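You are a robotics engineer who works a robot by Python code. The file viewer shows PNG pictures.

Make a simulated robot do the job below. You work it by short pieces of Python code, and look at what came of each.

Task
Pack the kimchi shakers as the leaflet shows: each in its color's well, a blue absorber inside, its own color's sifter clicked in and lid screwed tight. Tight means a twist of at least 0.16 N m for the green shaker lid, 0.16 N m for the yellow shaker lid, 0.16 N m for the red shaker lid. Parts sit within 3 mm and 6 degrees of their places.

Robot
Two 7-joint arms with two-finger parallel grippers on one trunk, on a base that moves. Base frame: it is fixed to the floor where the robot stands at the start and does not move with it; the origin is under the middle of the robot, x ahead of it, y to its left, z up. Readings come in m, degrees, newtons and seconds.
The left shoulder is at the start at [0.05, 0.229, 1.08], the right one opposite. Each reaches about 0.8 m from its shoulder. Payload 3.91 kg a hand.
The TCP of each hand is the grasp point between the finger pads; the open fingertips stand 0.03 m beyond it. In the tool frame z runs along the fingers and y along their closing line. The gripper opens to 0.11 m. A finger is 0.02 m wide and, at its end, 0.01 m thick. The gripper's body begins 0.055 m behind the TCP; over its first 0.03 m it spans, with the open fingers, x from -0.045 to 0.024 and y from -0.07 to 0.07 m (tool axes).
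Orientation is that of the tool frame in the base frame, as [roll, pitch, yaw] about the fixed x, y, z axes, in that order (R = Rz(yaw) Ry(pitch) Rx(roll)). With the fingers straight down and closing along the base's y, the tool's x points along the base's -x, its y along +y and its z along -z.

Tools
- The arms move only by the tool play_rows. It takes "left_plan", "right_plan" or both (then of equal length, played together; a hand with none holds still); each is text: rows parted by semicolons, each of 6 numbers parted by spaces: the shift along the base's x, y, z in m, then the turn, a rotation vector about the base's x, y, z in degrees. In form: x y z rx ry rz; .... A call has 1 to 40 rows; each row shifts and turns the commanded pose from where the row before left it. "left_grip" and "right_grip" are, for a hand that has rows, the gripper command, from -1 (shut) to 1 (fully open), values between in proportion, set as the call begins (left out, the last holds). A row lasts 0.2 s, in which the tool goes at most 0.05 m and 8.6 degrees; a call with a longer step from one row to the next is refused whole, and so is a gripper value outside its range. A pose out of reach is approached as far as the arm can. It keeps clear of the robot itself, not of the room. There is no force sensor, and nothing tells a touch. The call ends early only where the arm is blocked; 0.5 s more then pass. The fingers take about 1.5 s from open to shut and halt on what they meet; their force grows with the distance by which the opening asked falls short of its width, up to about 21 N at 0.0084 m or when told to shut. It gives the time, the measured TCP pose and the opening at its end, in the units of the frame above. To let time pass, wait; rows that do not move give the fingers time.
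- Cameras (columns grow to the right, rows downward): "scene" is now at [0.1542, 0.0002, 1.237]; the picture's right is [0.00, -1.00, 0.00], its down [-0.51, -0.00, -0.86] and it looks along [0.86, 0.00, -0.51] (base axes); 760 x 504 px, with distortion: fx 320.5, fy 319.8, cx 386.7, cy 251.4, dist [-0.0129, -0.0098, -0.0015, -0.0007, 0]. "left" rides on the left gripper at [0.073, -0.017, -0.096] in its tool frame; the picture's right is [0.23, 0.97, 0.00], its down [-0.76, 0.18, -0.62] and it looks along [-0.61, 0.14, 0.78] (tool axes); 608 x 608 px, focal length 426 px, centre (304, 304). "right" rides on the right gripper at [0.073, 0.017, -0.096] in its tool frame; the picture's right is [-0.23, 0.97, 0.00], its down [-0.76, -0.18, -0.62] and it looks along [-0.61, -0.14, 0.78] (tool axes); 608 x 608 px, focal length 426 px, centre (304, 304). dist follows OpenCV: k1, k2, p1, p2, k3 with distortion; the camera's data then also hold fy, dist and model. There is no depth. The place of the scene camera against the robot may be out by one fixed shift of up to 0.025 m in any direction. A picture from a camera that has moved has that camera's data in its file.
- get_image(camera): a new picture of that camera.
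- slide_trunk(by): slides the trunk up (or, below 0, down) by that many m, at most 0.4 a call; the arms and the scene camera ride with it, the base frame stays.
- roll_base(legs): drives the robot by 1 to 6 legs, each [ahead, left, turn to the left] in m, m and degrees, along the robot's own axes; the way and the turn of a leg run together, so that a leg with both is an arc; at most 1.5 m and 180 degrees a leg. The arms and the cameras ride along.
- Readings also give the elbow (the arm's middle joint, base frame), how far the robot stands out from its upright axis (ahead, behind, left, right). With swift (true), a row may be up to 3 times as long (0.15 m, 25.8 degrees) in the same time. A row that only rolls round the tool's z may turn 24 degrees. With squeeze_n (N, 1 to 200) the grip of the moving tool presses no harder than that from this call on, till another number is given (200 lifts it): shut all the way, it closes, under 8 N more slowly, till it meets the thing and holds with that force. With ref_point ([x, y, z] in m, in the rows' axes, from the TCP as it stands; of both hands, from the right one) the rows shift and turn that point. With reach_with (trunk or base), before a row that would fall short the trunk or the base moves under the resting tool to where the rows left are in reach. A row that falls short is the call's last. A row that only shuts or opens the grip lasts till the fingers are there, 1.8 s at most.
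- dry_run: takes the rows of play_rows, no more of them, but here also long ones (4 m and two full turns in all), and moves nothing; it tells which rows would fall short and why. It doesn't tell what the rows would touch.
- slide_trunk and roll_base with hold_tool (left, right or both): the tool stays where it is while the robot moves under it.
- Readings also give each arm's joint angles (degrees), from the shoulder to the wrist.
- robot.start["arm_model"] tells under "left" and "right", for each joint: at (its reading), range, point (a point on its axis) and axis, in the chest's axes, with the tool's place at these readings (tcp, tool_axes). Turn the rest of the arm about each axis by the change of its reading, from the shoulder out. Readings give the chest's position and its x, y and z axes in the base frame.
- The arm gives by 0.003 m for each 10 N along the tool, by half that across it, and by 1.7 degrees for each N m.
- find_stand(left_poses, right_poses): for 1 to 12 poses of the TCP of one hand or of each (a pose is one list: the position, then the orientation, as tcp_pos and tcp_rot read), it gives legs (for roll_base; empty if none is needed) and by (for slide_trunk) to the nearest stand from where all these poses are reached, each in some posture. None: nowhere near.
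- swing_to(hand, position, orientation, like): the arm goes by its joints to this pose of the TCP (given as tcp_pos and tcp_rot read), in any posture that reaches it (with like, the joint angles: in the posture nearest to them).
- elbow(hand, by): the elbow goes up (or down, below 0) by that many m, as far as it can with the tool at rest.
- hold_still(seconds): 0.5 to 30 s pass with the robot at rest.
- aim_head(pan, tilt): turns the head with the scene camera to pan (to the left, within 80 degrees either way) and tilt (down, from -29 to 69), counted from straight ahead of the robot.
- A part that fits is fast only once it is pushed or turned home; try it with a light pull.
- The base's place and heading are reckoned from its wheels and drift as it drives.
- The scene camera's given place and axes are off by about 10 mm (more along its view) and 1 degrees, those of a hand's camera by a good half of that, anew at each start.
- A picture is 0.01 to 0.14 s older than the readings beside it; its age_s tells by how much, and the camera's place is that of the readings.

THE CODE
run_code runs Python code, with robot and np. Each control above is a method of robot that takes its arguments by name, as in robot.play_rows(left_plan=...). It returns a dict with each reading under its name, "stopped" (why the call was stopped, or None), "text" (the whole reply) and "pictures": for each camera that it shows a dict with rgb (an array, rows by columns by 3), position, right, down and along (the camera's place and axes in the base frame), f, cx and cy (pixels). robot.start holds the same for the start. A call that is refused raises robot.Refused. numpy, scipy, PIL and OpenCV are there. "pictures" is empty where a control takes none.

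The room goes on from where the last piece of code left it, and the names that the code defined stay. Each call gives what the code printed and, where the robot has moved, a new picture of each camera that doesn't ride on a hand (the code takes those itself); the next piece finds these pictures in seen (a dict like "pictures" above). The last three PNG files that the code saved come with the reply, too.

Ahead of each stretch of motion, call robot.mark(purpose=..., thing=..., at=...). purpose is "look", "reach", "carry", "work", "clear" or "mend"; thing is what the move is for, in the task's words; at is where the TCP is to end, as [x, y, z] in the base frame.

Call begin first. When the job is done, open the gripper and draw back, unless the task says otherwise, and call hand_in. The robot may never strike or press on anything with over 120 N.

Request:
begin()

```text
The code runs in /workdir/runs/start0.
clock: 0.0
left_tcp_pos: [0.4994, 0.1758, 1.0858]
left_tcp_rot: [180.0, 0.1, -179.8]
left_gripper_width: 0.1098
left_joint angles: [108.9, 32.9, -82.8, 80.2, -76.7, 109.6, -129.4]
left_elbow: [0.3034, 0.3848, 1.1689]
right_tcp_pos: [0.3716, -0.1882, 1.08]
right_tcp_rot: [-180.0, 0.1, 180.0]
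right_gripper_width: 0.1101
right_joint angles: [101.9, 45.5, -67.2, 111.5, -69.0, 115.2, -107.5]
right_elbow: [0.273, -0.4368, 1.1359]
trunk travel left (down, up): [-0.3, 0.203]
robot x, y, heading: [-0.0004, -0.0031, -0.2]
stands out: [0.547, 0.295, 0.447, 0.505]
chest position: [0.0009, -0.001, 1.0795]
chest axes: [[1.0, 0.0, 0.0], [0.0, 1.0, 0.0], [0.0, 0.0, 1.0]]
head pan, tilt: [0.1, 30.4]
at 0 s; pictures: scene
```

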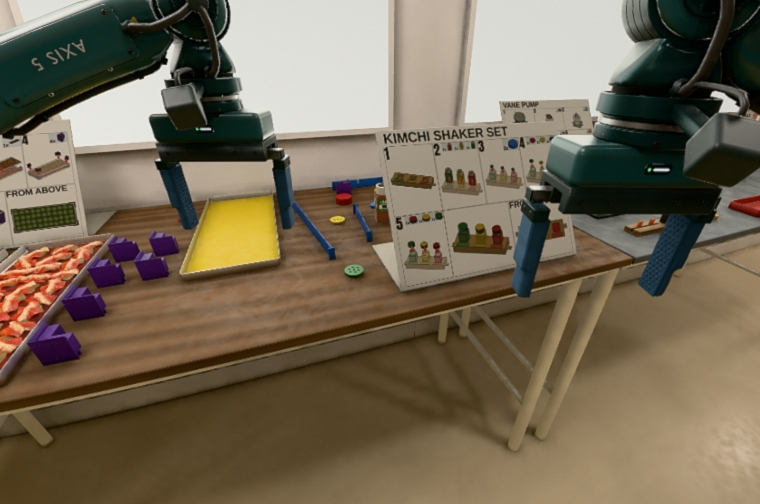

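```python
import json
from PIL import Image
s=robot.start
for k,v in s.items():
    if k!='pictures': print(k, v)
def save(p,name,scale=1,box=None):
    im=Image.fromarray(p['rgb'] if isinstance(p,dict) else p)
    if box: im=im.crop(box)
    if scale!=1: im=im.resize((int(im.width*scale),int(im.height*scale)),Image.LANCZOS)
    im.save(name)
r=robot.get_image(camera='scene'); print(r.keys()); 
P=r['pictures']['scene']; print({k:v for k,v in P.items() if k!='rgb'})
save(P,'s.png',4,(340,90,620,310))
for c in ['left','right']:
    r=robot.get_image(camera=c); p=r['pictures'][c]; print({k:v for k,v in p.items() if k!='rgb'}); save(p,c+'.png',1.5)
```

```text
stopped None
text clock: 0.0
left_tcp_pos: [0.4994, 0.1758, 1.0858]
left_tcp_rot: [180.0, 0.1, -179.8]
left_gripper_width: 0.1098
left_joint angles: [108.9, 32.9, -82.8, 80.2, -76.7, 109.6, -129.4]
left_elbow: [0.3034, 0.3848, 1.1689]
right_tcp_pos: [0.3716, -0.1882, 1.08]
right_tcp_rot: [-180.0, 0.1, 180.0]
right_gripper_width: 0.1101
right_joint angles: [101.9, 45.5, -67.2, 111.5, -69.0, 115.2, -107.5]
right_elbow: [0.273, -0.4368, 1.1359]
trunk travel left (down, up): [-0.3, 0.203]
robot x, y, heading: [-0.0004, -0.0031, -0.2]
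stands out: [0.547, 0.295, 0.447, 0.505]
chest position: [0.0009, -0.001, 1.0795]
chest axes: [[1.0, 0.0, 0.0], [0.0, 1.0, 0.0], [0.0, 0.0, 1.0]]
head pan, tilt: [0.1, 30.4]
clock 0.0
left_tcp_pos [0.4994, 0.1758, 1.0858]
left_tcp_rot [180.0, 0.1, -179.8]
left_gripper_width 0.1098
left_joint angles [108.9, 32.9, -82.8, 80.2, -76.7, 109.6, -129.4]
left_elbow [0.3034, 0.3848, 1.1689]
right_tcp_pos [0.3716, -0.1882, 1.08]
right_tcp_rot [-180.0, 0.1, 180.0]
right_gripper_width 0.1101
right_joint angles [101.9, 45.5, -67.2, 111.5, -69.0, 115.2, -107.5]
right_elbow [0.273, -0.4368, 1.1359]
trunk travel left (down, up) [-0.3, 0.203]
robot x, y, heading [-0.0004, -0.0031, -0.2]
stands out [0.547, 0.295, 0.447, 0.505]
chest position [0.0009, -0.001, 1.0795]
chest axes [[1.0, 0.0, 0.0], [0.0, 1.0, 0.0], [0.0, 0.0, 1.0]]
head pan, tilt [0.1, 30.4]
arm_model {'left': {'at': [108.93, 32.91, -82.78, 80.16, -76.68, 109.6, -129.35], 'range': [[-66.0, 170.0], [-23.0, 147.0], [-147.0, 147.0], [2.0, 144.0], [-164.0, 164.0], [-115.0, 115.0], [-172.0, 172.0]], 'point': [[0.05, 0.1646, 0.0], [0.05, 0.229, 0.0], [0.1239, 0.2795, 0.0253], [0.3056, 0.3808, 0.0903], [0.377, 0.3245, 0.1269], [0.499, 0.176, 0.1955], [0.4991, 0.176, 0.1405]], 'axis': [[0.0, -1.0, 0.0], [-0.3244, 0.0, 0.9459], [-0.7941, -0.5433, -0.2724], [0.3864, -0.1055, -0.9163], [-0.5979, 0.7277, -0.336], [0.7724, 0.6352, 0.0012], [-0.0013, -0.0004, 1.0]], 'slides': [False, False, False, False, False, False, False], 'tcp': [0.4992, 0.1761, 0.0055], 'tool_axes': [[-1.0, -0.0014, -0.0013], [-0.0014, 1.0, 0.0004], [0.0013, 0.0004, -1.0]]}, 'right': {'at': [101.91, 45.47, -67.21, 111.54, -69.02, 115.16, -107.46], 'range': [[-66.0, 170.0], [-23.0, 147.0], [-147.0, 147.0], [2.0, 144.0], [-164.0, 164.0], [-115.0, 115.0], [-172.0, 172.0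]], 'point': [[0.05, -0.1646, 0.0], [0.05, -0.229, 0.0], [0.1138, -0.2953, 0.0135], [0.274, -0.4371, 0.0552], [0.317, -0.3627, 0.1025], [0.3725, -0.1866, 0.1893], [0.3724, -0.1866, 0.1343]], 'axis': [[0.0, -1.0, 0.0], [0.2063, 0.0, -0.9785], [0.6862, -0.7129, 0.1447], [-0.4604, -0.2716, 0.8451], [0.2719, 0.8631, 0.4256], [-0.9539, 0.3002, 0.0005], [-0.0004, 0.0005, -1.0]], 'slides': [False, False, False, False, False, False, False], 'tcp': [0.3724, -0.1865, -0.0007], 'tool_axes': [[-1.0, 0.0002, 0.0004], [0.0002, 1.0, 0.0005], [-0.0004, 0.0005, -1.0]]}}
dict_keys(['stopped', 'text', 'taken', 'pictures'])
{'position': array([1.542e-01, 2.000e-04, 1.237e+00]), 'right': array([ 0.0013, -1.    ,  0.    ]), 'down': array([-5.060e-01, -7.000e-04, -8.626e-01]), 'along': array([ 0.8626,  0.0011, -0.506 ]), 'f': 320.5, 'cx': 386.7, 'cy': 251.4, 'fy': 319.8, 'dist': array([-0.0129, -0.0098, -0.0015, -0.0007,  0.    ]), 'model': 'radial', 'age_s': 0.048}
{'position': array([0.4279, 0.1601, 1.1799]), 'right': array([-2.296e-01,  9.733e-01, -2.000e-04]), 'down': array([0.7605, 0.1795, 0.6241]), 'along': array([ 0.6075,  0.1431, -0.7813]), 'f': 425.7, 'cx': 304.0, 'cy': 304.0, 'age_s': 0.034}
{'position': array([ 0.2999, -0.1701,  1.174 ]), 'right': array([2.278e-01, 9.737e-01, 7.000e-04]), 'down': array([ 0.7621, -0.1787,  0.6222]), 'along': array([ 0.606 , -0.1412, -0.7829]), 'f': 425.7, 'cx': 304.0, 'cy': 304.0, 'age_s': 0.022}
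at 0 s; pictures: s.png, left.png, right.png
```

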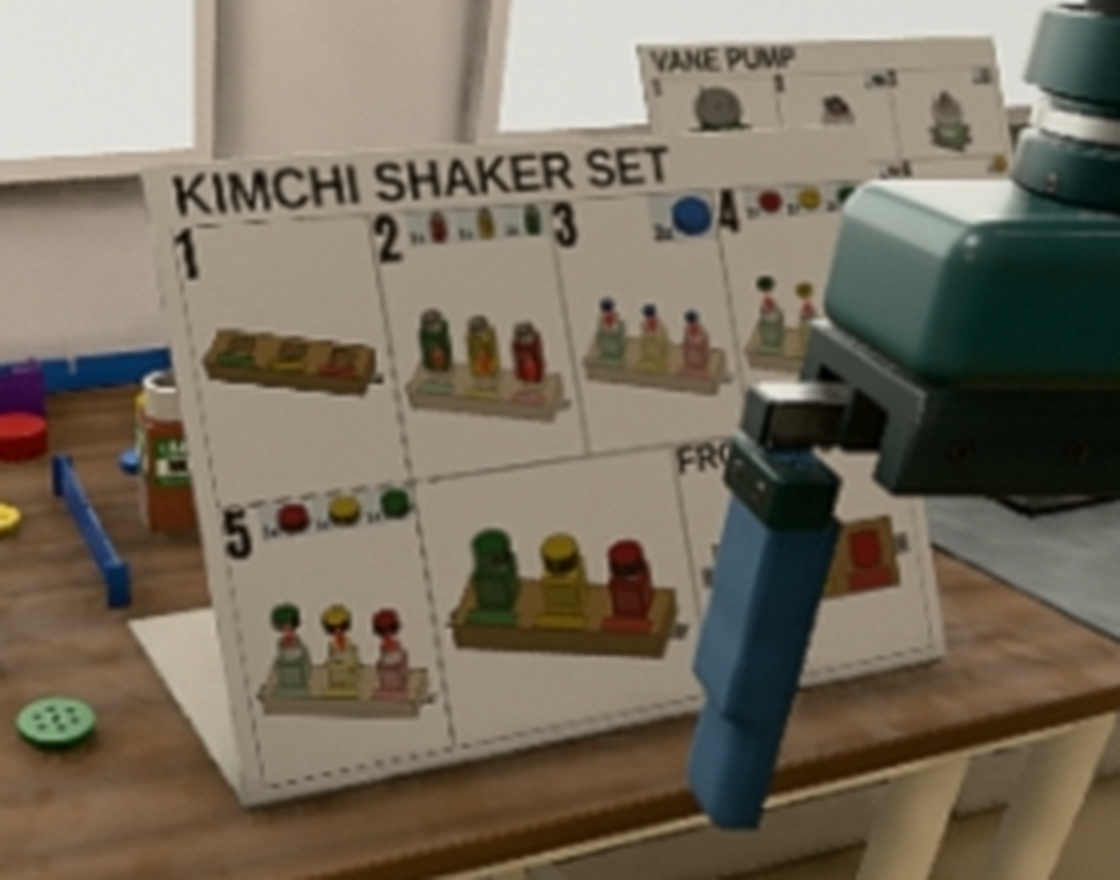

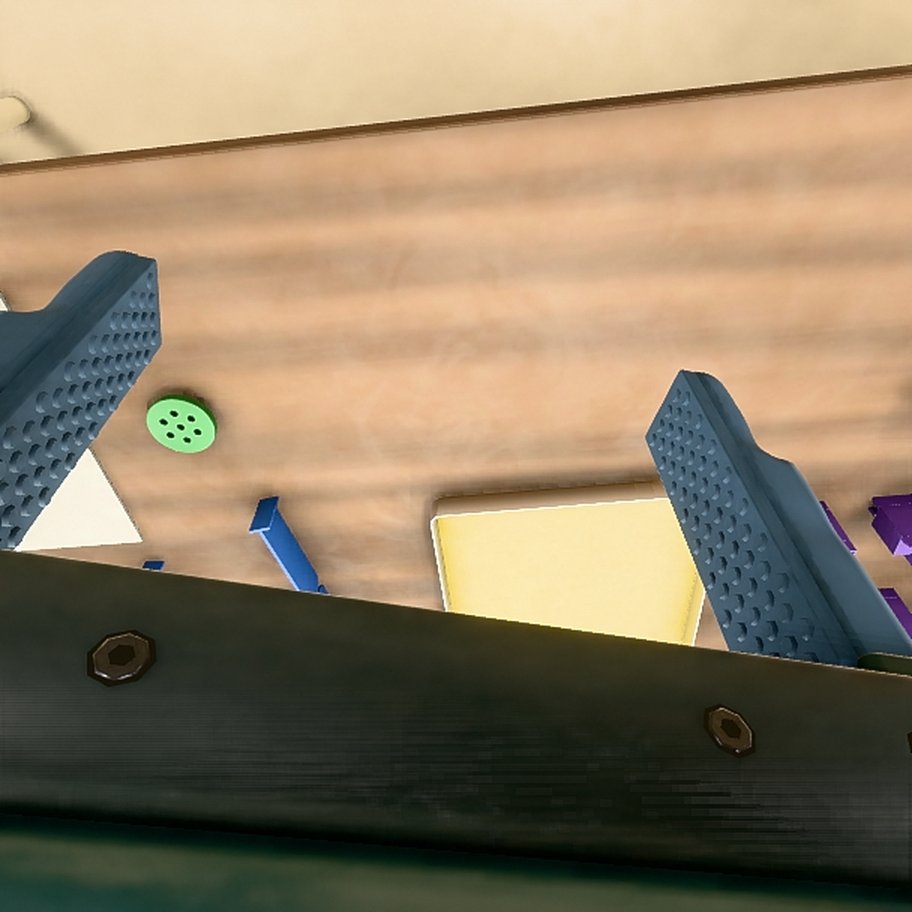

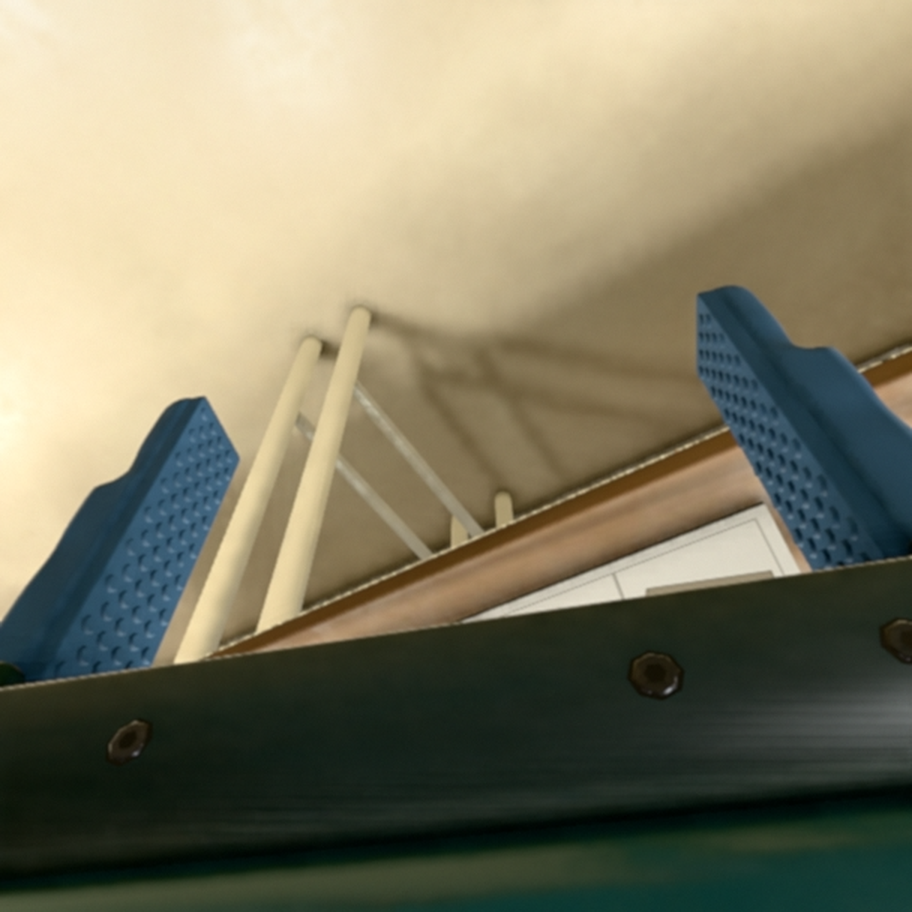

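```python
save(P,'s1.png',5,(240,160,420,300))
save(P,'s2.png',3,(0,100,300,420))
save(P,'s3.png',3,(480,80,760,320))
```

```text
at 0 s; pictures: s1.png, s2.png, s3.png
```

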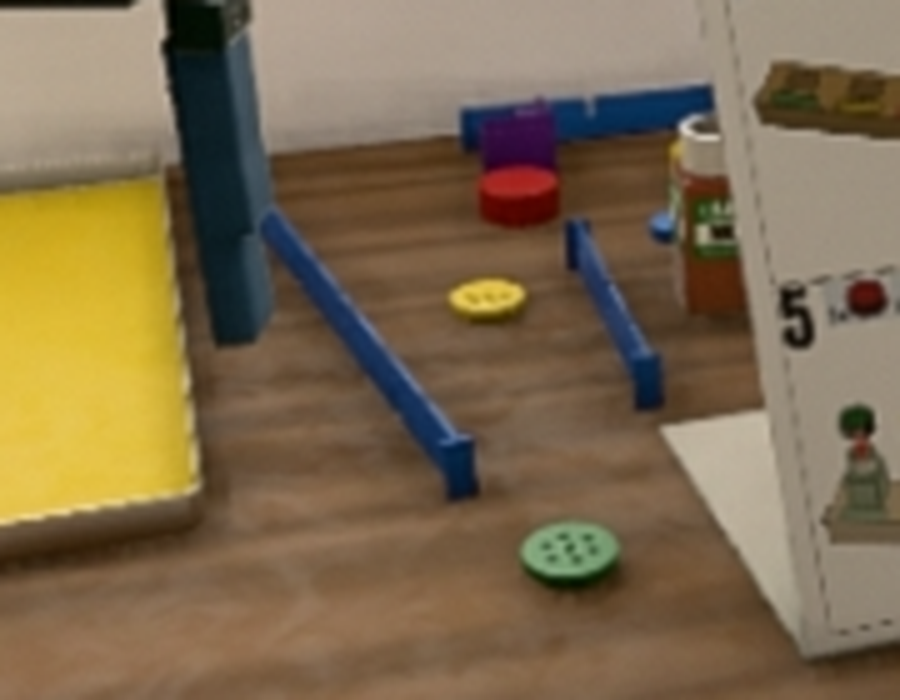

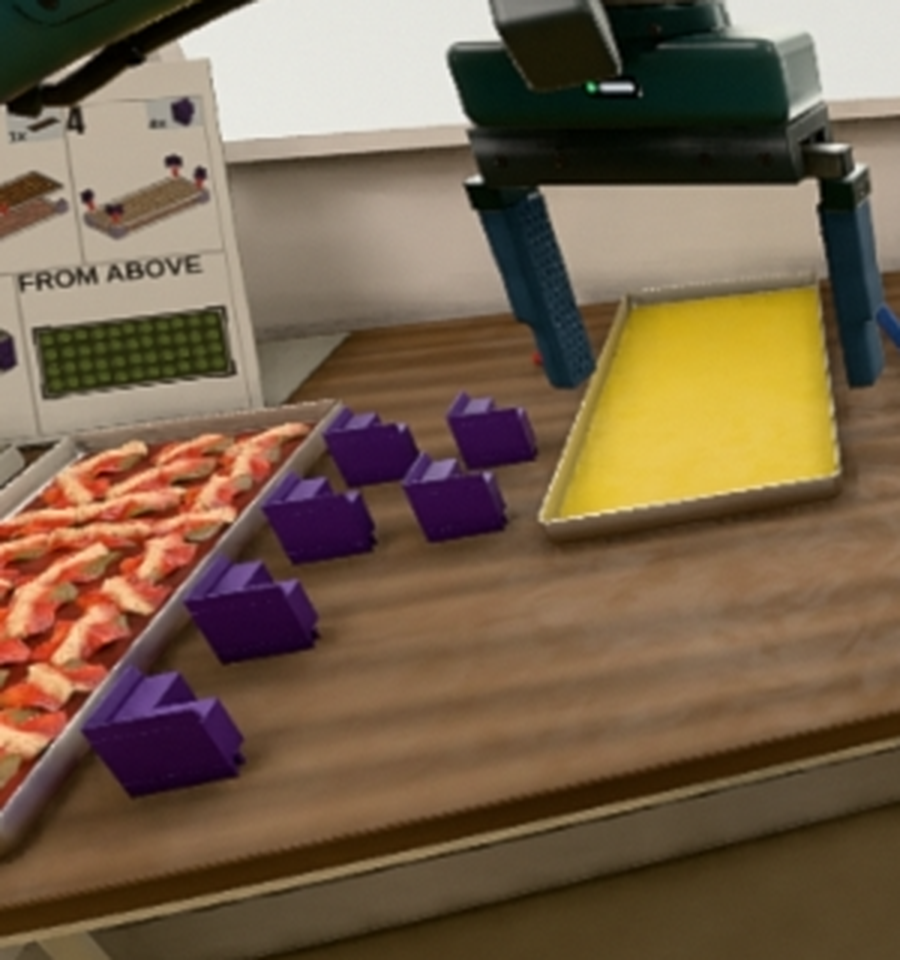

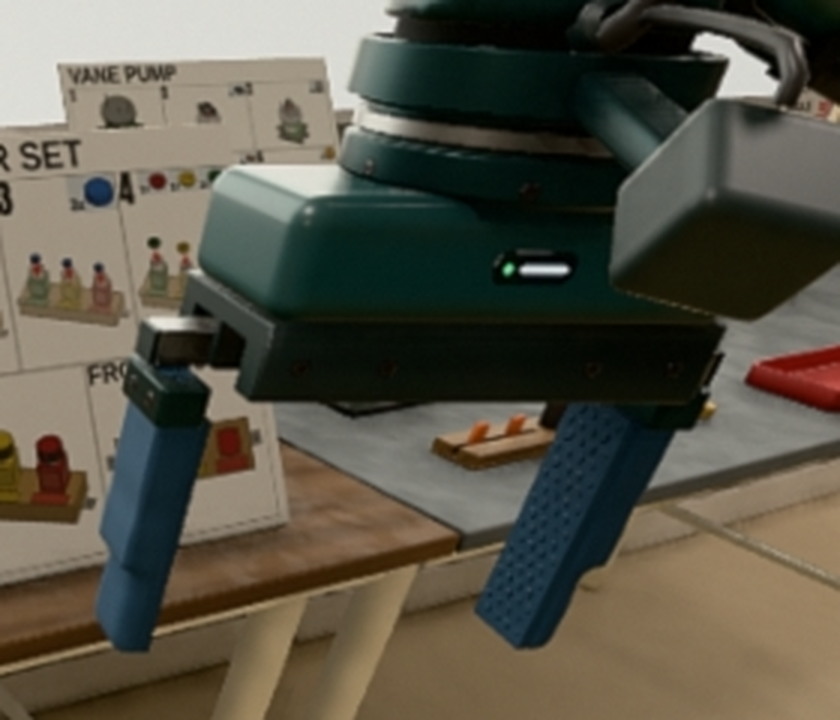

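```python
import cv2
from scipy.spatial.transform import Rotation as Rot
np.set_printoptions(precision=4,suppress=True,linewidth=150)
def ray(p,u,v):
    if 'dist' in p and p['dist'] is not None:
        K=np.array([[p['f'],0,p['cx']],[0,p.get('fy',p['f']),p['cy']],[0,0,1]])
        x,y=cv2.undistortPoints(np.array([[[u,v]]],float),K,np.array(p['dist'],float))[0,0]
    else:
        x,y=(u-p['cx'])/p['f'],(v-p['cy'])/p['f']
    d=x*np.array(p['right'])+y*np.array(p['down'])+np.array(p['along'])
    return np.array(p['position']),d/np.linalg.norm(d)
def onz(p,u,v,z):
    o,d=ray(p,u,v); return o+d*(z-o[2])/d[2]
def proj(p,X):
    X=np.atleast_2d(np.array(X,float))-np.array(p['position'])
    c=np.stack([X@np.array(p['right']),X@np.array(p['down']),X@np.array(p['along'])],1)
    if 'dist' in p and p['dist'] is not None:
        K=np.array([[p['f'],0,p['cx']],[0,p.get('fy',p['f']),p['cy']],[0,0,1]])
        return cv2.projectPoints(c,np.zeros(3),np.zeros(3),K,np.array(p['dist'],float))[0][:,0]
    return np.stack([p['cx']+p['f']*c[:,0]/c[:,2],p['cy']+p['f']*c[:,1]/c[:,2]],1)
def tri(obs):
    A=np.zeros((3,3));b=np.zeros(3);rs=[]
    for p,u,v in obs:
        o,d=ray(p,u,v);M=np.eye(3)-np.outer(d,d);A+=M;b+=M@o;rs.append((o,M))
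    X=np.linalg.solve(A,b)
    return X,[round(float(np.linalg.norm(M@(X-o))),4) for o,M in rs]
def pic(c): return robot.get_image(camera=c)['pictures'][c]
S0=P;L0=pic('left');R0=pic('right')
print(tri([(S0,354,270),(L0,181/1.5,424/1.5)]))
print(tri([(S0,240+660/5,160+427/5),(L0,142/1.5,541/1.5)]))
print(tri([(S0,542/3,100+520/3),(L0,433/1.5,519/1.5)]))
print(tri([(S0,401,291),(R0,765/1.5,505/1.5)]))
```

```text
(array([0.657 , 0.0624, 0.9013]), [0.0, 0.0])
(array([0.7631, 0.033 , 0.895 ]), [0.0, 0.0])
(array([0.4533, 0.1891, 1.0866]), [0.0498, 0.0498])
(array([ 0.646 , -0.0285,  0.8533]), [0.0057, 0.0057])
at 0 s; pictures: none, as the robot has not moved
```

```python
print(tri([(S0,542/3,100+520/3),(L0,433/1.5,519/1.5)]))
for z in (0.87,0.89):
  print('z',z)
  for n,(u,v) in dict(edge0=(0,401),edge1=(300,335),edge2=(632,259),leafL=(401,291),leafR=(576,254),leafback=(372,245),back0=(110,210),back1=(330,187),corner=(575,227),sifG=(354,272),sifY=(337,220),lidR=(344,203),jar=(385,222),absb=(372,207),bar1=(332,259),bar1b=(294,212),bar2=(370,241),bar2b=(355,213)).items():
    print(n,onz(S0,u,v,z))
print(onz(L0,0,165/1.5,0.89),onz(L0,607,66/1.5,0.89))
```

```text
(array([0.4533, 0.1891, 1.0866]), [0.0498, 0.0498])
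z 0.87
edge0 [0.3921 0.502  0.87  ]
edge1 [0.5199 0.1365 0.87  ]
edge2 [ 0.7462 -0.5385  0.87  ]
leafL [ 0.6332 -0.0259  0.87  ]
leafR [ 0.7681 -0.4241  0.87  ]
leafback [0.8095 0.0355 0.87  ]
back0 [1.0186 0.8174 0.87  ]
back1 [1.2189 0.1969 0.87  ]
corner [ 0.9061 -0.492   0.87  ]
sifG [0.6965 0.0676 0.87  ]
sifY [0.9486 0.1363 0.87  ]
lidR [1.0719 0.1315 0.87  ]
jar [0.9361 0.0058 0.87  ]
absb [1.0404 0.0449 0.87  ]
bar1 [0.7469 0.1199 0.87  ]
bar1b [1.0029 0.2669 0.87  ]
bar2 [0.8291 0.0411 0.87  ]
bar2b [0.996  0.0914 0.87  ]
z 0.89
edge0 [0.3792 0.4746 0.89  ]
edge1 [0.4999 0.1291 0.89  ]
edge2 [ 0.7139 -0.5092  0.89  ]
leafL [ 0.6071 -0.0245  0.89  ]
leafR [ 0.7346 -0.401   0.89  ]
leafback [0.7738 0.0336 0.89  ]
back0 [0.9715 0.7729 0.89  ]
back1 [1.1609 0.1862 0.89  ]
corner [ 0.8652 -0.4652  0.89  ]
sifG [0.667  0.0639 0.89  ]
sifY [0.9053 0.1288 0.89  ]
lidR [1.0219 0.1244 0.89  ]
jar [0.8935 0.0055 0.89  ]
absb [0.9921 0.0425 0.89  ]
bar1 [0.7146 0.1134 0.89  ]
bar1b [0.9566 0.2524 0.89  ]
bar2 [0.7923 0.0388 0.89  ]
bar2b [0.9502 0.0865 0.89  ]
[ 0.5435 -0.0123  0.89  ] [0.4228 0.3412 0.89  ]
at 0 s; pictures: none, as the robot has not moved
```

```python
th=np.radians(18.8); N=np.array([np.cos(th),np.sin(th),0]); T=np.array([-np.sin(th),np.cos(th),0])
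def nt(X): X=np.array(X); return np.array([X@N,X@T,X[2]])
def onplane(p,u,v,nrm,c):
    o,d=ray(p,u,v); return o+d*(c-o@nrm)/(d@nrm)
print(nt(onz(S0,401,291,.89)),nt(onz(S0,576,254,.89)))
print(nt(onplane(S0,376,128,T,-0.219)),nt(onplane(S0,556,120,T,-0.616)))
print(nt(onz(S0,179,219,.89)))
```

```text
[ 0.5668 -0.2188  0.89  ] [ 0.5662 -0.6164  0.89  ]
[ 0.7031 -0.219   1.1418] [ 0.7096 -0.616   1.1372]
[1.0369 0.219  0.89  ]
at 0 s; pictures: none, as the robot has not moved
```

```python
robot.mark(purpose="look",thing="kimchi shakers and their wells behind the leaflet",at=[0.5,0.176,1.28])
r=robot.slide_trunk(by=0.195); print(r['text'])
S1=pic('scene'); save(S1,'s1.png',4,(300,190,620,400))
```

```text
clock: 3.0
left_tcp_pos: [0.5004, 0.1769, 1.2794]
left_tcp_rot: [180.0, 0.1, -179.8]
left_gripper_width: 0.1098
left_joint angles: [109.0, 32.9, -82.8, 80.1, -76.6, 109.6, -129.4]
left_elbow: [0.3037, 0.3818, 1.3632]
right_tcp_pos: [0.3729, -0.186, 1.2736]
right_tcp_rot: [179.9, 0.0, 180.0]
right_gripper_width: 0.1101
right_joint angles: [102.0, 45.5, -67.3, 111.5, -69.0, 115.1, -107.6]
right_elbow: [0.2743, -0.4382, 1.3299]
trunk travel left (down, up): [-0.495, 0.008]
robot x, y, heading: [-0.0004, -0.0031, -0.2]
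stands out: [0.547, 0.295, 0.447, 0.505]
chest position: [0.0008, 0.0001, 1.274]
chest axes: [[1.0, 0.0, -0.0002], [0.0, 1.0, 0.0], [0.0002, 0.0, 1.0]]
head pan, tilt: [0.1, 30.4]
at 3 s; pictures: scene, s1.png
```

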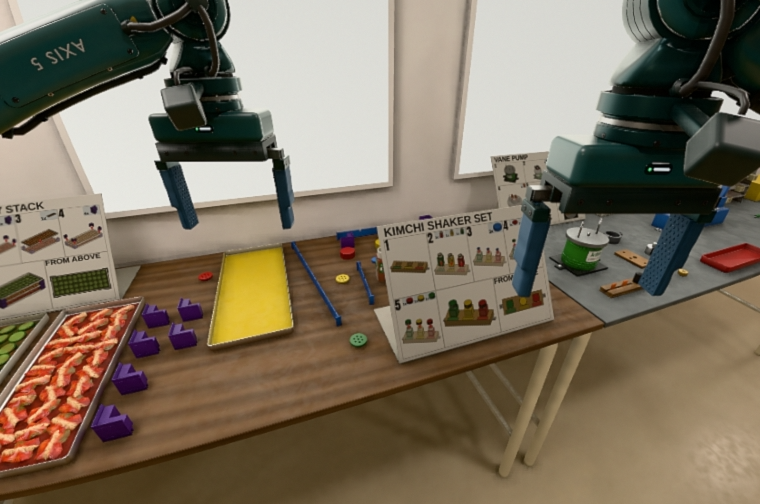

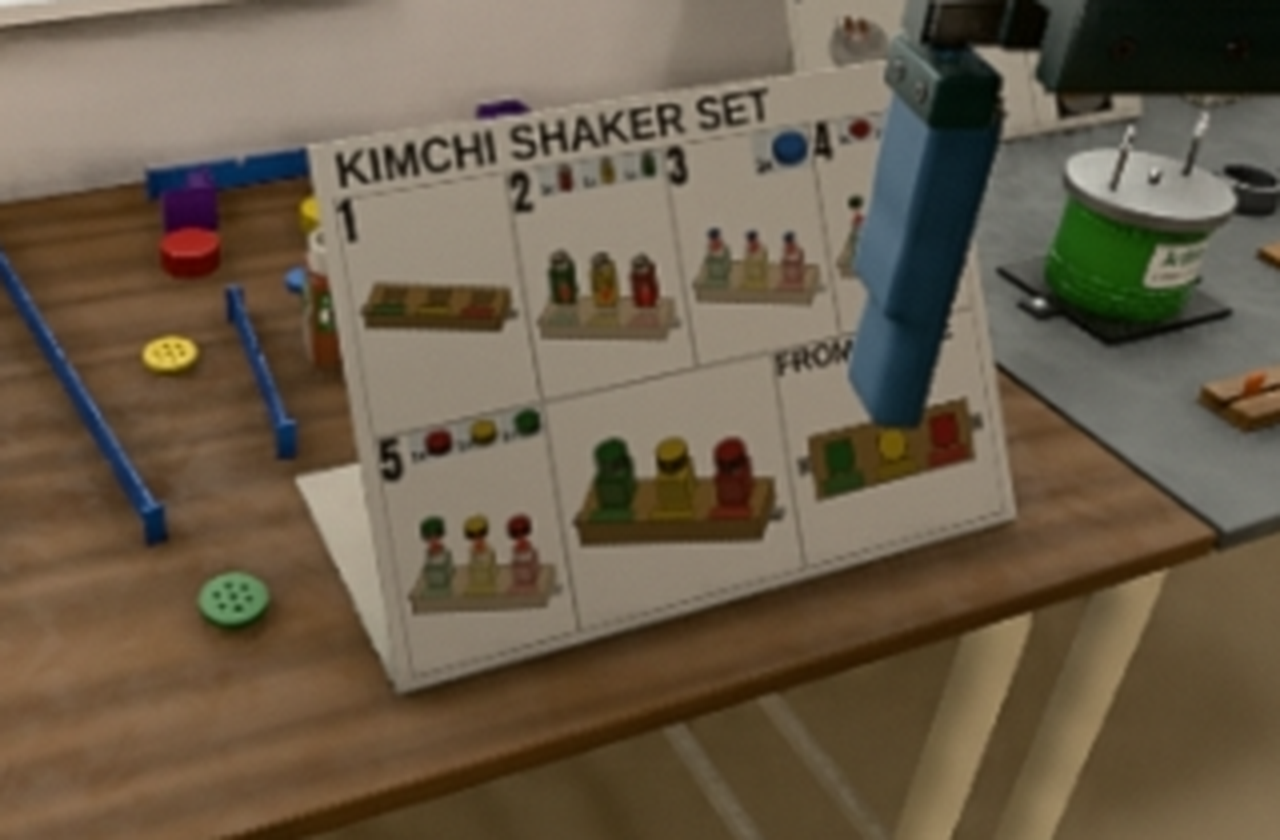

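```python
for a,b in [((354,270),(359,340)),((337,219),(342,278)),((401,291),(399.5,363)),((179,219),(206,276)),((372,245.4),(374,310)),((632,259),(605,324))]:
    X,e=tri([(S0,*a),(S1,*b)]); print(X,nt(X),e)
r=robot.aim_head(pan=0,tilt=62); print(r['text'])
S2=pic('scene'); print({k:v for k,v in S2.items() if k!='rgb'})
```

```text
[0.6845 0.0651 0.883 ] [ 0.669 -0.159  0.883] [0.0007, 0.0007]
[0.9407 0.1348 0.8766] [ 0.934  -0.1755  0.8766] [0.0001, 0.0001]
[ 0.6239 -0.0261  0.8771] [ 0.5822 -0.2257  0.8771] [0.0006, 0.0006]
[0.9368 0.5498 0.8811] [1.064  0.2186 0.8811] [0.0082, 0.0082]
[0.7968 0.0345 0.876 ] [ 0.7654 -0.2242  0.876 ] [0.0004, 0.0004]
[ 0.7604 -0.5549  0.8602] [ 0.541  -0.7703  0.8602] [0.0025, 0.0025]
clock: 4.3
left_tcp_pos: [0.4986, 0.1762, 1.2799]
left_tcp_rot: [180.0, 0.1, -179.8]
left_gripper_width: 0.1098
left_joint angles: [109.0, 32.9, -82.8, 80.1, -76.6, 109.7, -129.4]
left_elbow: [0.3023, 0.3801, 1.366]
right_tcp_pos: [0.3733, -0.1875, 1.274]
right_tcp_rot: [-180.0, 0.1, 180.0]
right_gripper_width: 0.1101
right_joint angles: [102.1, 45.5, -67.3, 111.4, -68.9, 115.2, -107.6]
right_elbow: [0.2743, -0.4382, 1.3299]
trunk travel left (down, up): [-0.495, 0.008]
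robot x, y, heading: [-0.0004, -0.0031, -0.2]
stands out: [0.547, 0.295, 0.447, 0.505]
chest position: [0.0006, 0.0001, 1.274]
chest axes: [[1.0, 0.0, 0.0], [0.0, 1.0, 0.0], [0.0, 0.0, 1.0]]
head pan, tilt: [0.1, 62.0]
{'position': array([0.1125, 0.0002, 1.3719]), 'right': array([ 0.0013, -1.    ,  0.    ]), 'down': array([-0.883 , -0.0012, -0.4695]), 'along': array([ 0.4695,  0.0006, -0.883 ]), 'f': 320.5, 'cx': 386.7, 'cy': 251.4, 'fy': 319.8, 'dist': array([-0.0129, -0.0098, -0.0015, -0.0007,  0.    ]), 'model': 'radial', 'age_s': 0.034}
at 4 s; pictures: scene
```

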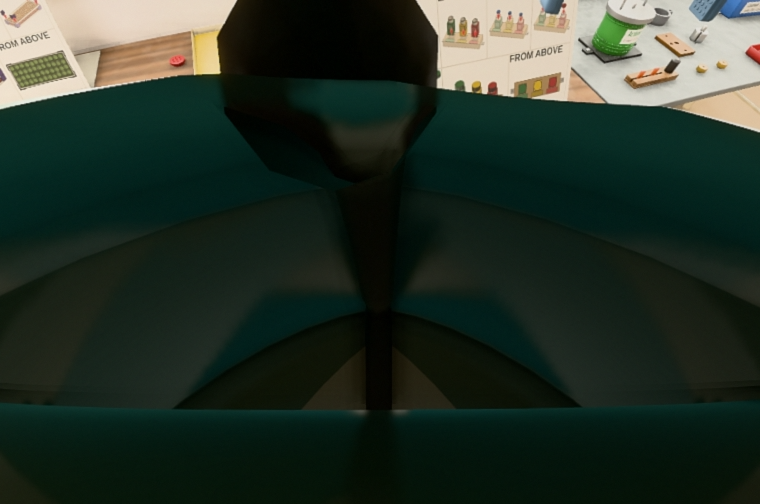

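```python
def st(r):
    global ST
    ST=r; return r
def leg_to(x,y,hd):
    x0,y0,h0=ST['robot x, y, heading']; h=np.radians(h0); a=np.radians(hd-h0)
    d=np.array([[np.cos(h),np.sin(h)],[-np.sin(h),np.cos(h)]])@np.array([x-x0,y-y0])
    V=np.eye(2) if abs(a)<1e-6 else np.array([[np.sin(a),-(1-np.cos(a))],[1-np.cos(a),np.sin(a)]])/a
    l=np.linalg.solve(V,d); return [float(l[0]),float(l[1]),float(hd-h0)]
def W(n,t,z): return n*N+t*T+np.array([0,0,z])
st(robot.aim_head(pan=0,tilt=40))
g=W(0.2,-0.17,0); leg=leg_to(g[0],g[1],18.8); print(leg)
robot.mark(purpose="reach",thing="kimchi shakers behind the leaflet",at=list(W(0.57,-0.36,1.274)))
r=st(robot.roll_base(legs=[leg])); print(r['text'])
S3=pic('scene'); R3=pic('right'); L3=pic('left'); save(R3,'r.png',1.5); save(L3,'l.png',1.5)
```

```text
[0.2272507494911888, -0.13226964073768505, 19.0]
clock: 7.9
left_tcp_pos: [0.6706, 0.2317, 1.2793]
left_tcp_rot: [-180.0, 0.1, -161.6]
left_gripper_width: 0.1098
left_joint angles: [109.1, 32.9, -82.8, 80.1, -76.6, 109.7, -129.4]
left_elbow: [0.4193, 0.3678, 1.3673]
right_tcp_pos: [0.6633, -0.1521, 1.275]
right_tcp_rot: [180.0, -0.1, -161.5]
right_gripper_width: 0.1101
right_joint angles: [102.2, 45.4, -67.2, 111.4, -68.8, 115.3, -107.5]
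right_elbow: [0.6477, -0.4207, 1.329]
trunk travel left (down, up): [-0.494, 0.009]
robot x, y, heading: [0.2507, -0.0934, 18.6]
stands out: [0.547, 0.295, 0.447, 0.505]
chest position: [0.252, -0.091, 1.2727]
chest axes: [[0.9488, 0.3158, -0.0006], [-0.3158, 0.9488, 0.0], [0.0006, 0.0002, 1.0]]
head pan, tilt: [0.1, 40.0]
at 8 s; pictures: scene, r.png, l.png
```

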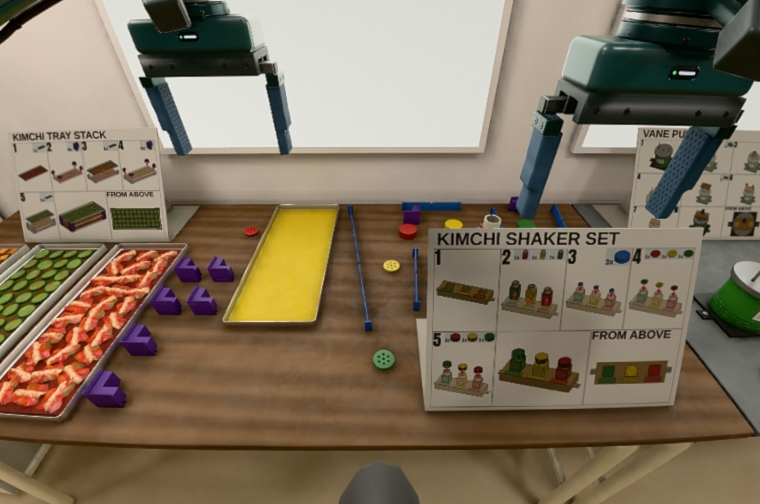

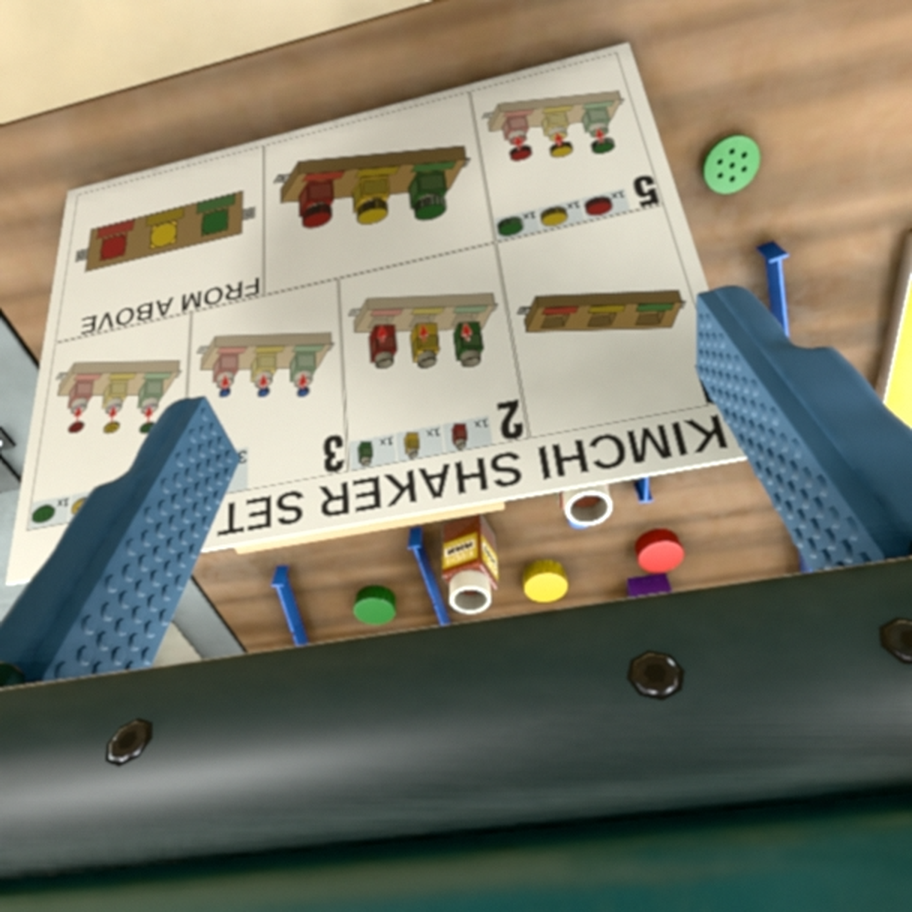

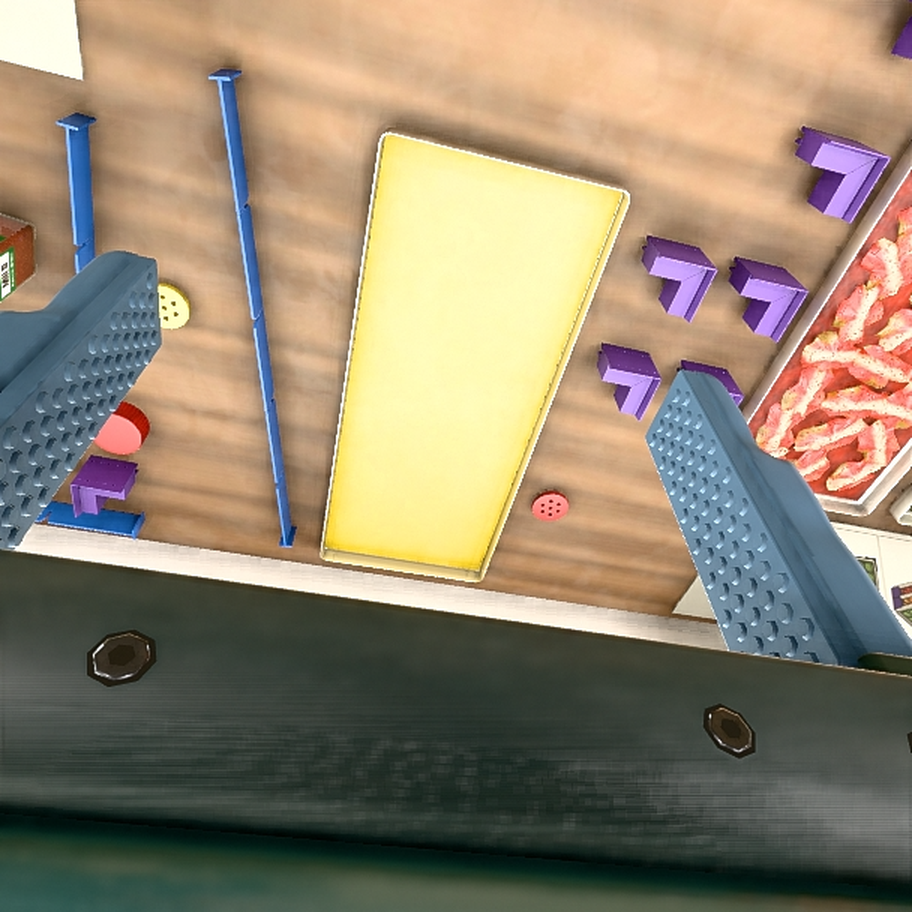

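```python
save(S3,'s1.png',5,(420,220,710,415))
save(S3,'s2.png',6,(370,185,590,290))
im=Image.fromarray(R3['rgb']).crop((0,20,520,440)).rotate(180).resize((1560,1260),Image.LANCZOS); im.save('r.png')
```

```text
at 8 s; pictures: s1.png, s2.png, r.png
```

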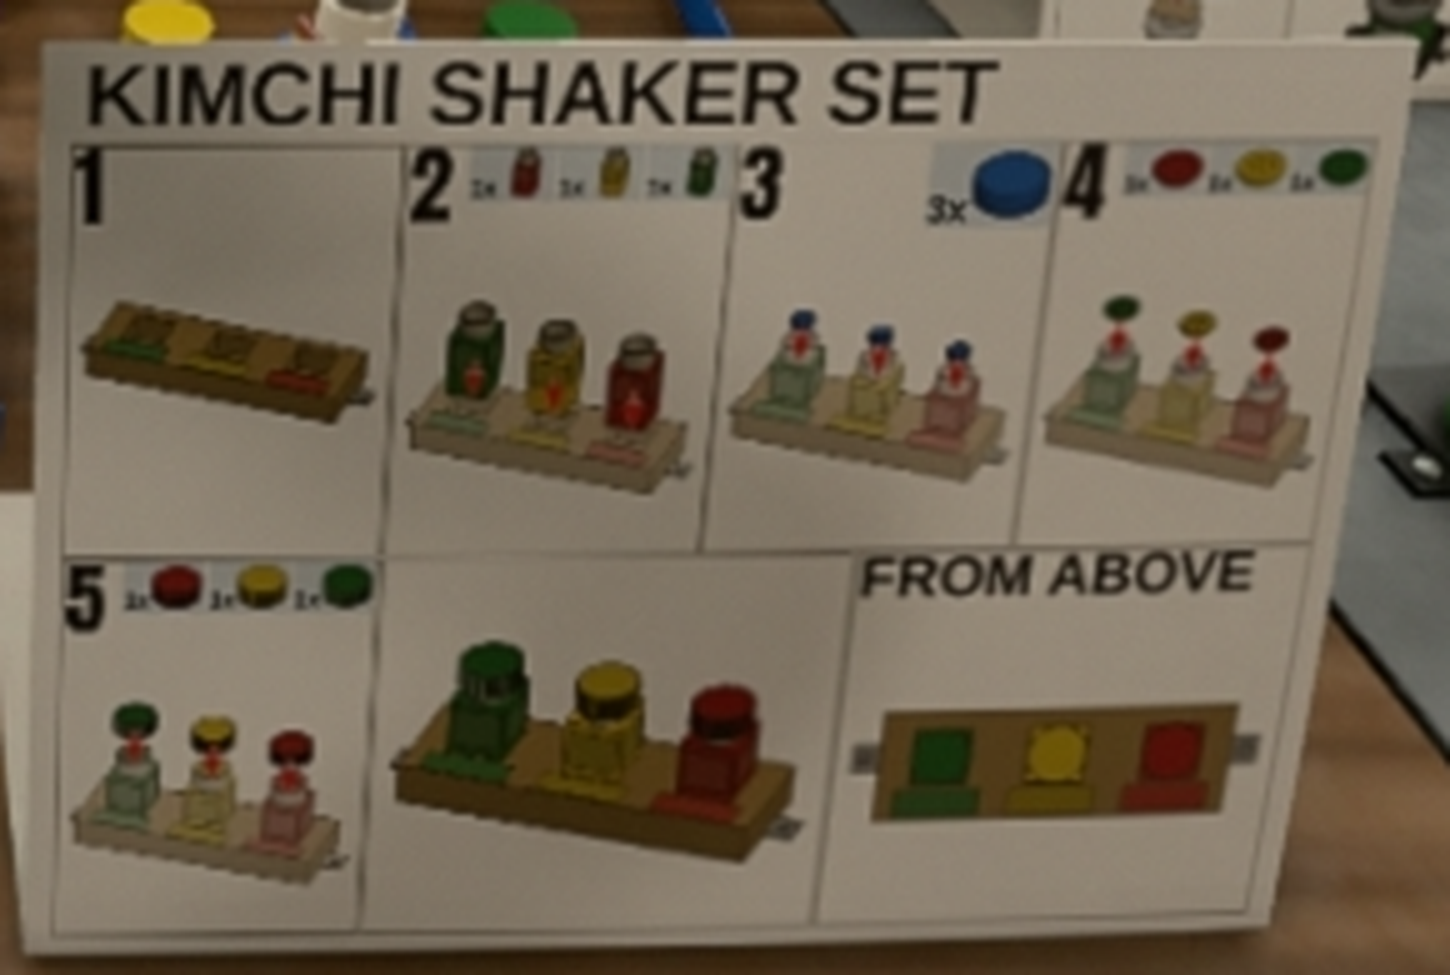

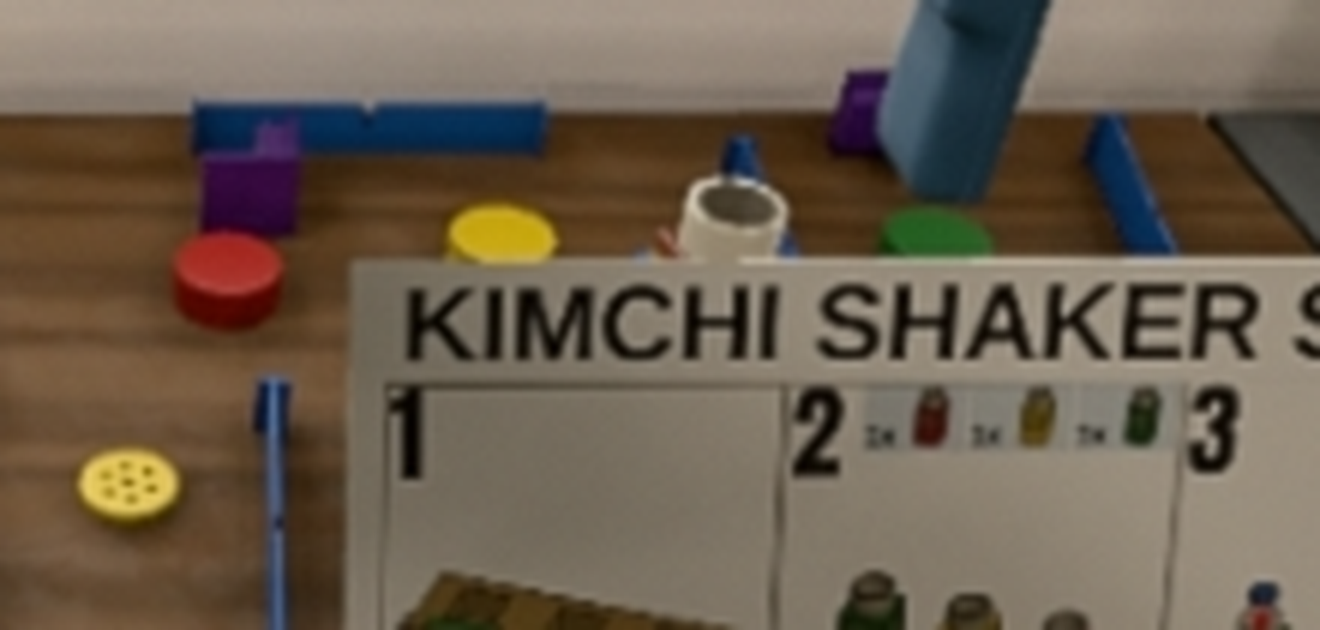

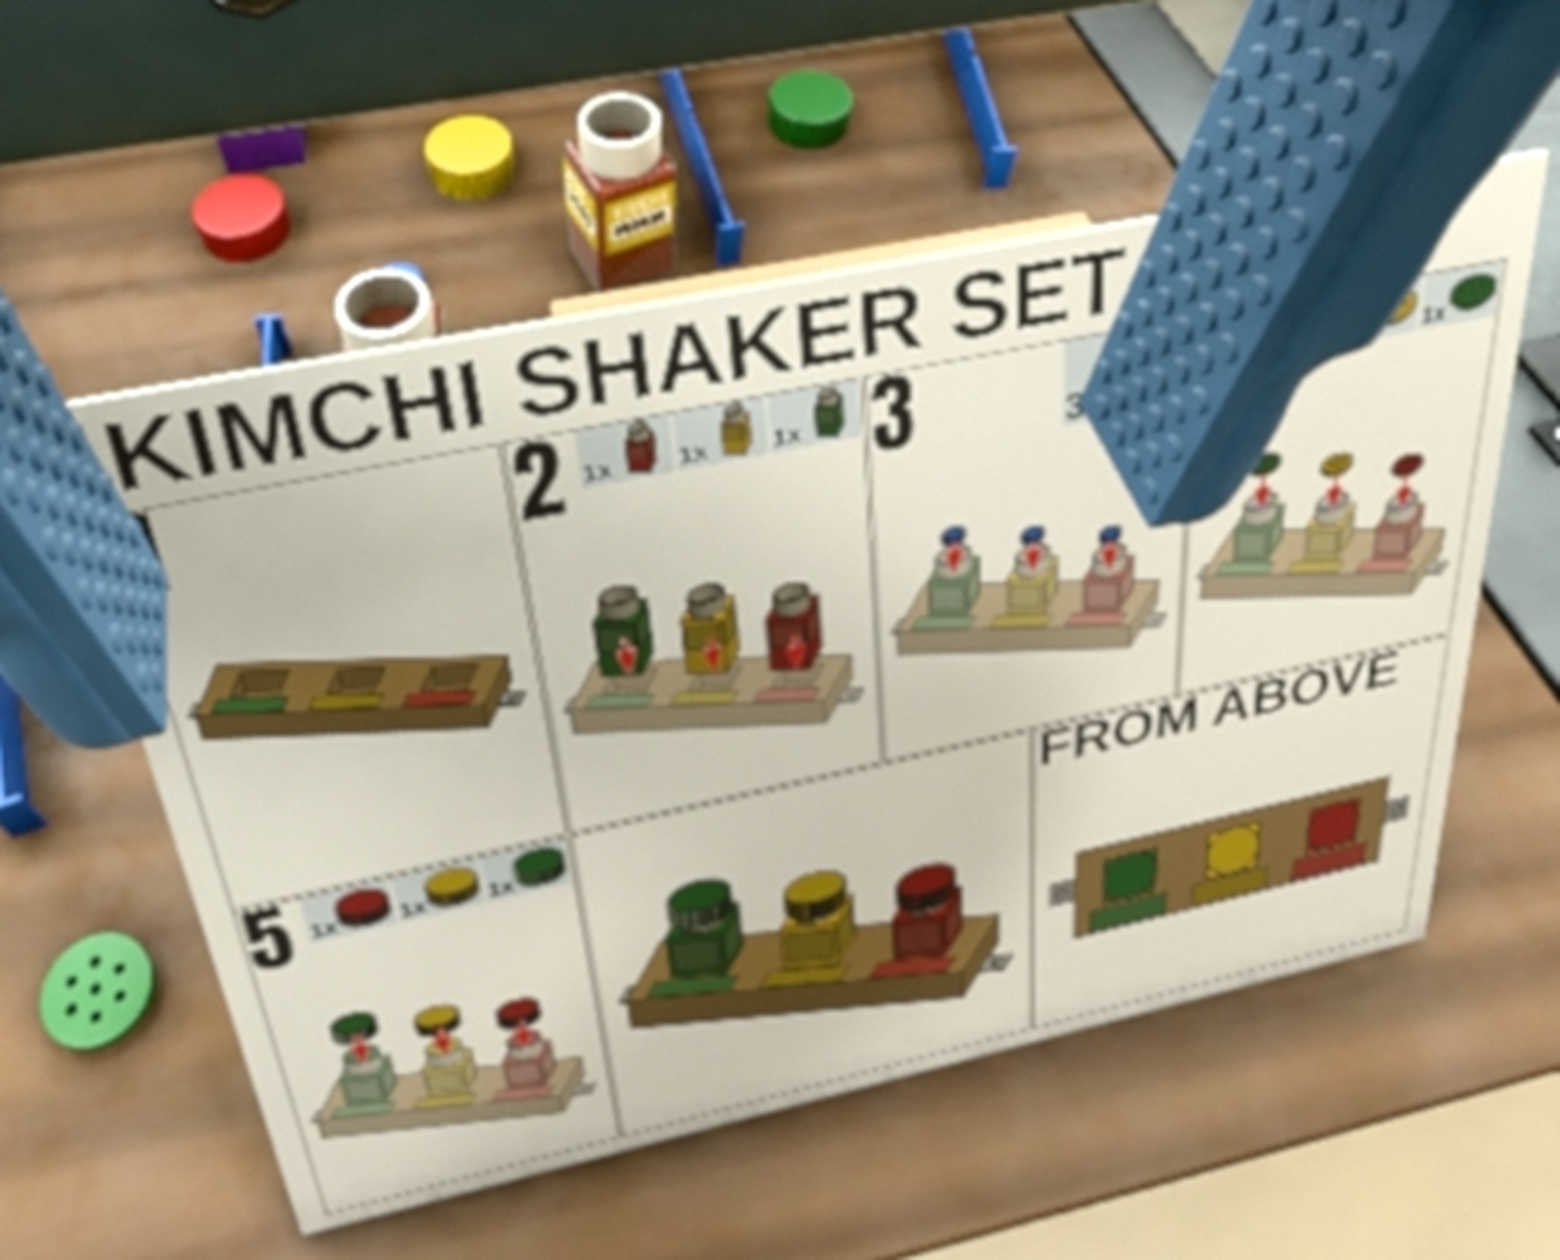

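```python
def pose(h,r=None):
    r=r or ST
    return np.array(r[h+'_tcp_pos'],float), Rot.from_euler('xyz',r[h+'_tcp_rot'],degrees=True)
def Rdown(yaw):  # fingers down; yaw=0 -> closing along base y, camera on the robot's side
    return Rot.from_euler('z',yaw,degrees=True)*Rot.from_matrix(np.diag([-1.,1,-1]))
def rows_between(p0,R0,p1,R1,step=0.04,ang=8.0,nmin=1):
    rv=(R1*R0.inv()).as_rotvec(degrees=True); d=np.array(p1)-p0
    n=max(nmin,int(np.ceil(np.linalg.norm(d)/step)),int(np.ceil(np.linalg.norm(rv)/ang)))
    return [np.r_[d/n,rv/n] for _ in range(n)]
def txt(rows): return '; '.join(' '.join('%.5f'%x for x in r) for r in rows)
p,Rr=pose('right'); print(nt(p))
tgt=W(0.79,-0.42,1.27)
rows=rows_between(p,Rr,tgt,Rdown(18.6))
print(robot.dry_run(right_plan=txt(rows))['text'])
```

```text
[ 0.5789 -0.3577  1.275 ]
every row is in reach
at 8 s; pictures: scene
```

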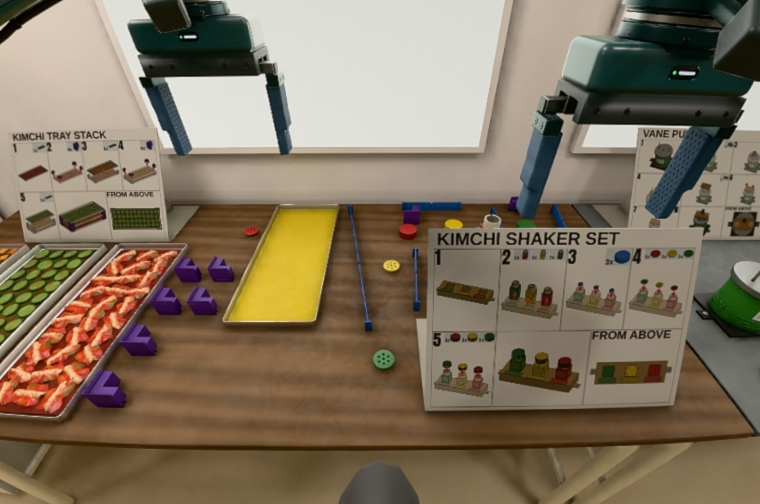

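```python
robot.mark(purpose="look",thing="wells and shakers behind the leaflet",at=list(tgt))
r=st(robot.play_rows(right_plan=txt(rows))); print(r['text'])
R4=pic('right'); S4=pic('scene')
def show(p,name,box=(0,0,608,460),scale=2.5):
    im=Image.fromarray(p['rgb']).crop(box); im=im.resize((int(im.width*scale),int(im.height*scale)),Image.LANCZOS); im.save(name)
show(R4,'r.png')
```

```text
clock: 9.5
left_tcp_pos: [0.6705, 0.2318, 1.2795]
left_tcp_rot: [-180.0, 0.2, -161.6]
left_gripper_width: 0.1098
left_joint angles: [109.0, 32.9, -82.8, 80.2, -76.6, 109.6, -129.4]
left_elbow: [0.4199, 0.3652, 1.3637]
right_tcp_pos: [0.886, -0.1419, 1.2712]
right_tcp_rot: [179.9, -0.2, -161.5]
right_gripper_width: 0.1101
right_joint angles: [110.1, 27.1, -92.3, 51.3, -79.9, 106.7, -154.6]
right_elbow: [0.6643, -0.3251, 1.3731]
right joints allow a turn about the tool's z of: [330.0, -10.0]
trunk travel left (down, up): [-0.494, 0.009]
robot x, y, heading: [0.2512, -0.0935, 18.6]
stands out: [0.631, 0.295, 0.447, 0.412]
chest position: [0.2514, -0.0916, 1.2739]
chest axes: [[0.9488, 0.316, -0.0001], [-0.316, 0.9488, -0.0001], [0.0001, 0.0001, 1.0]]
head pan, tilt: [0.1, 40.0]
at 9 s; pictures: scene, r.png
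```

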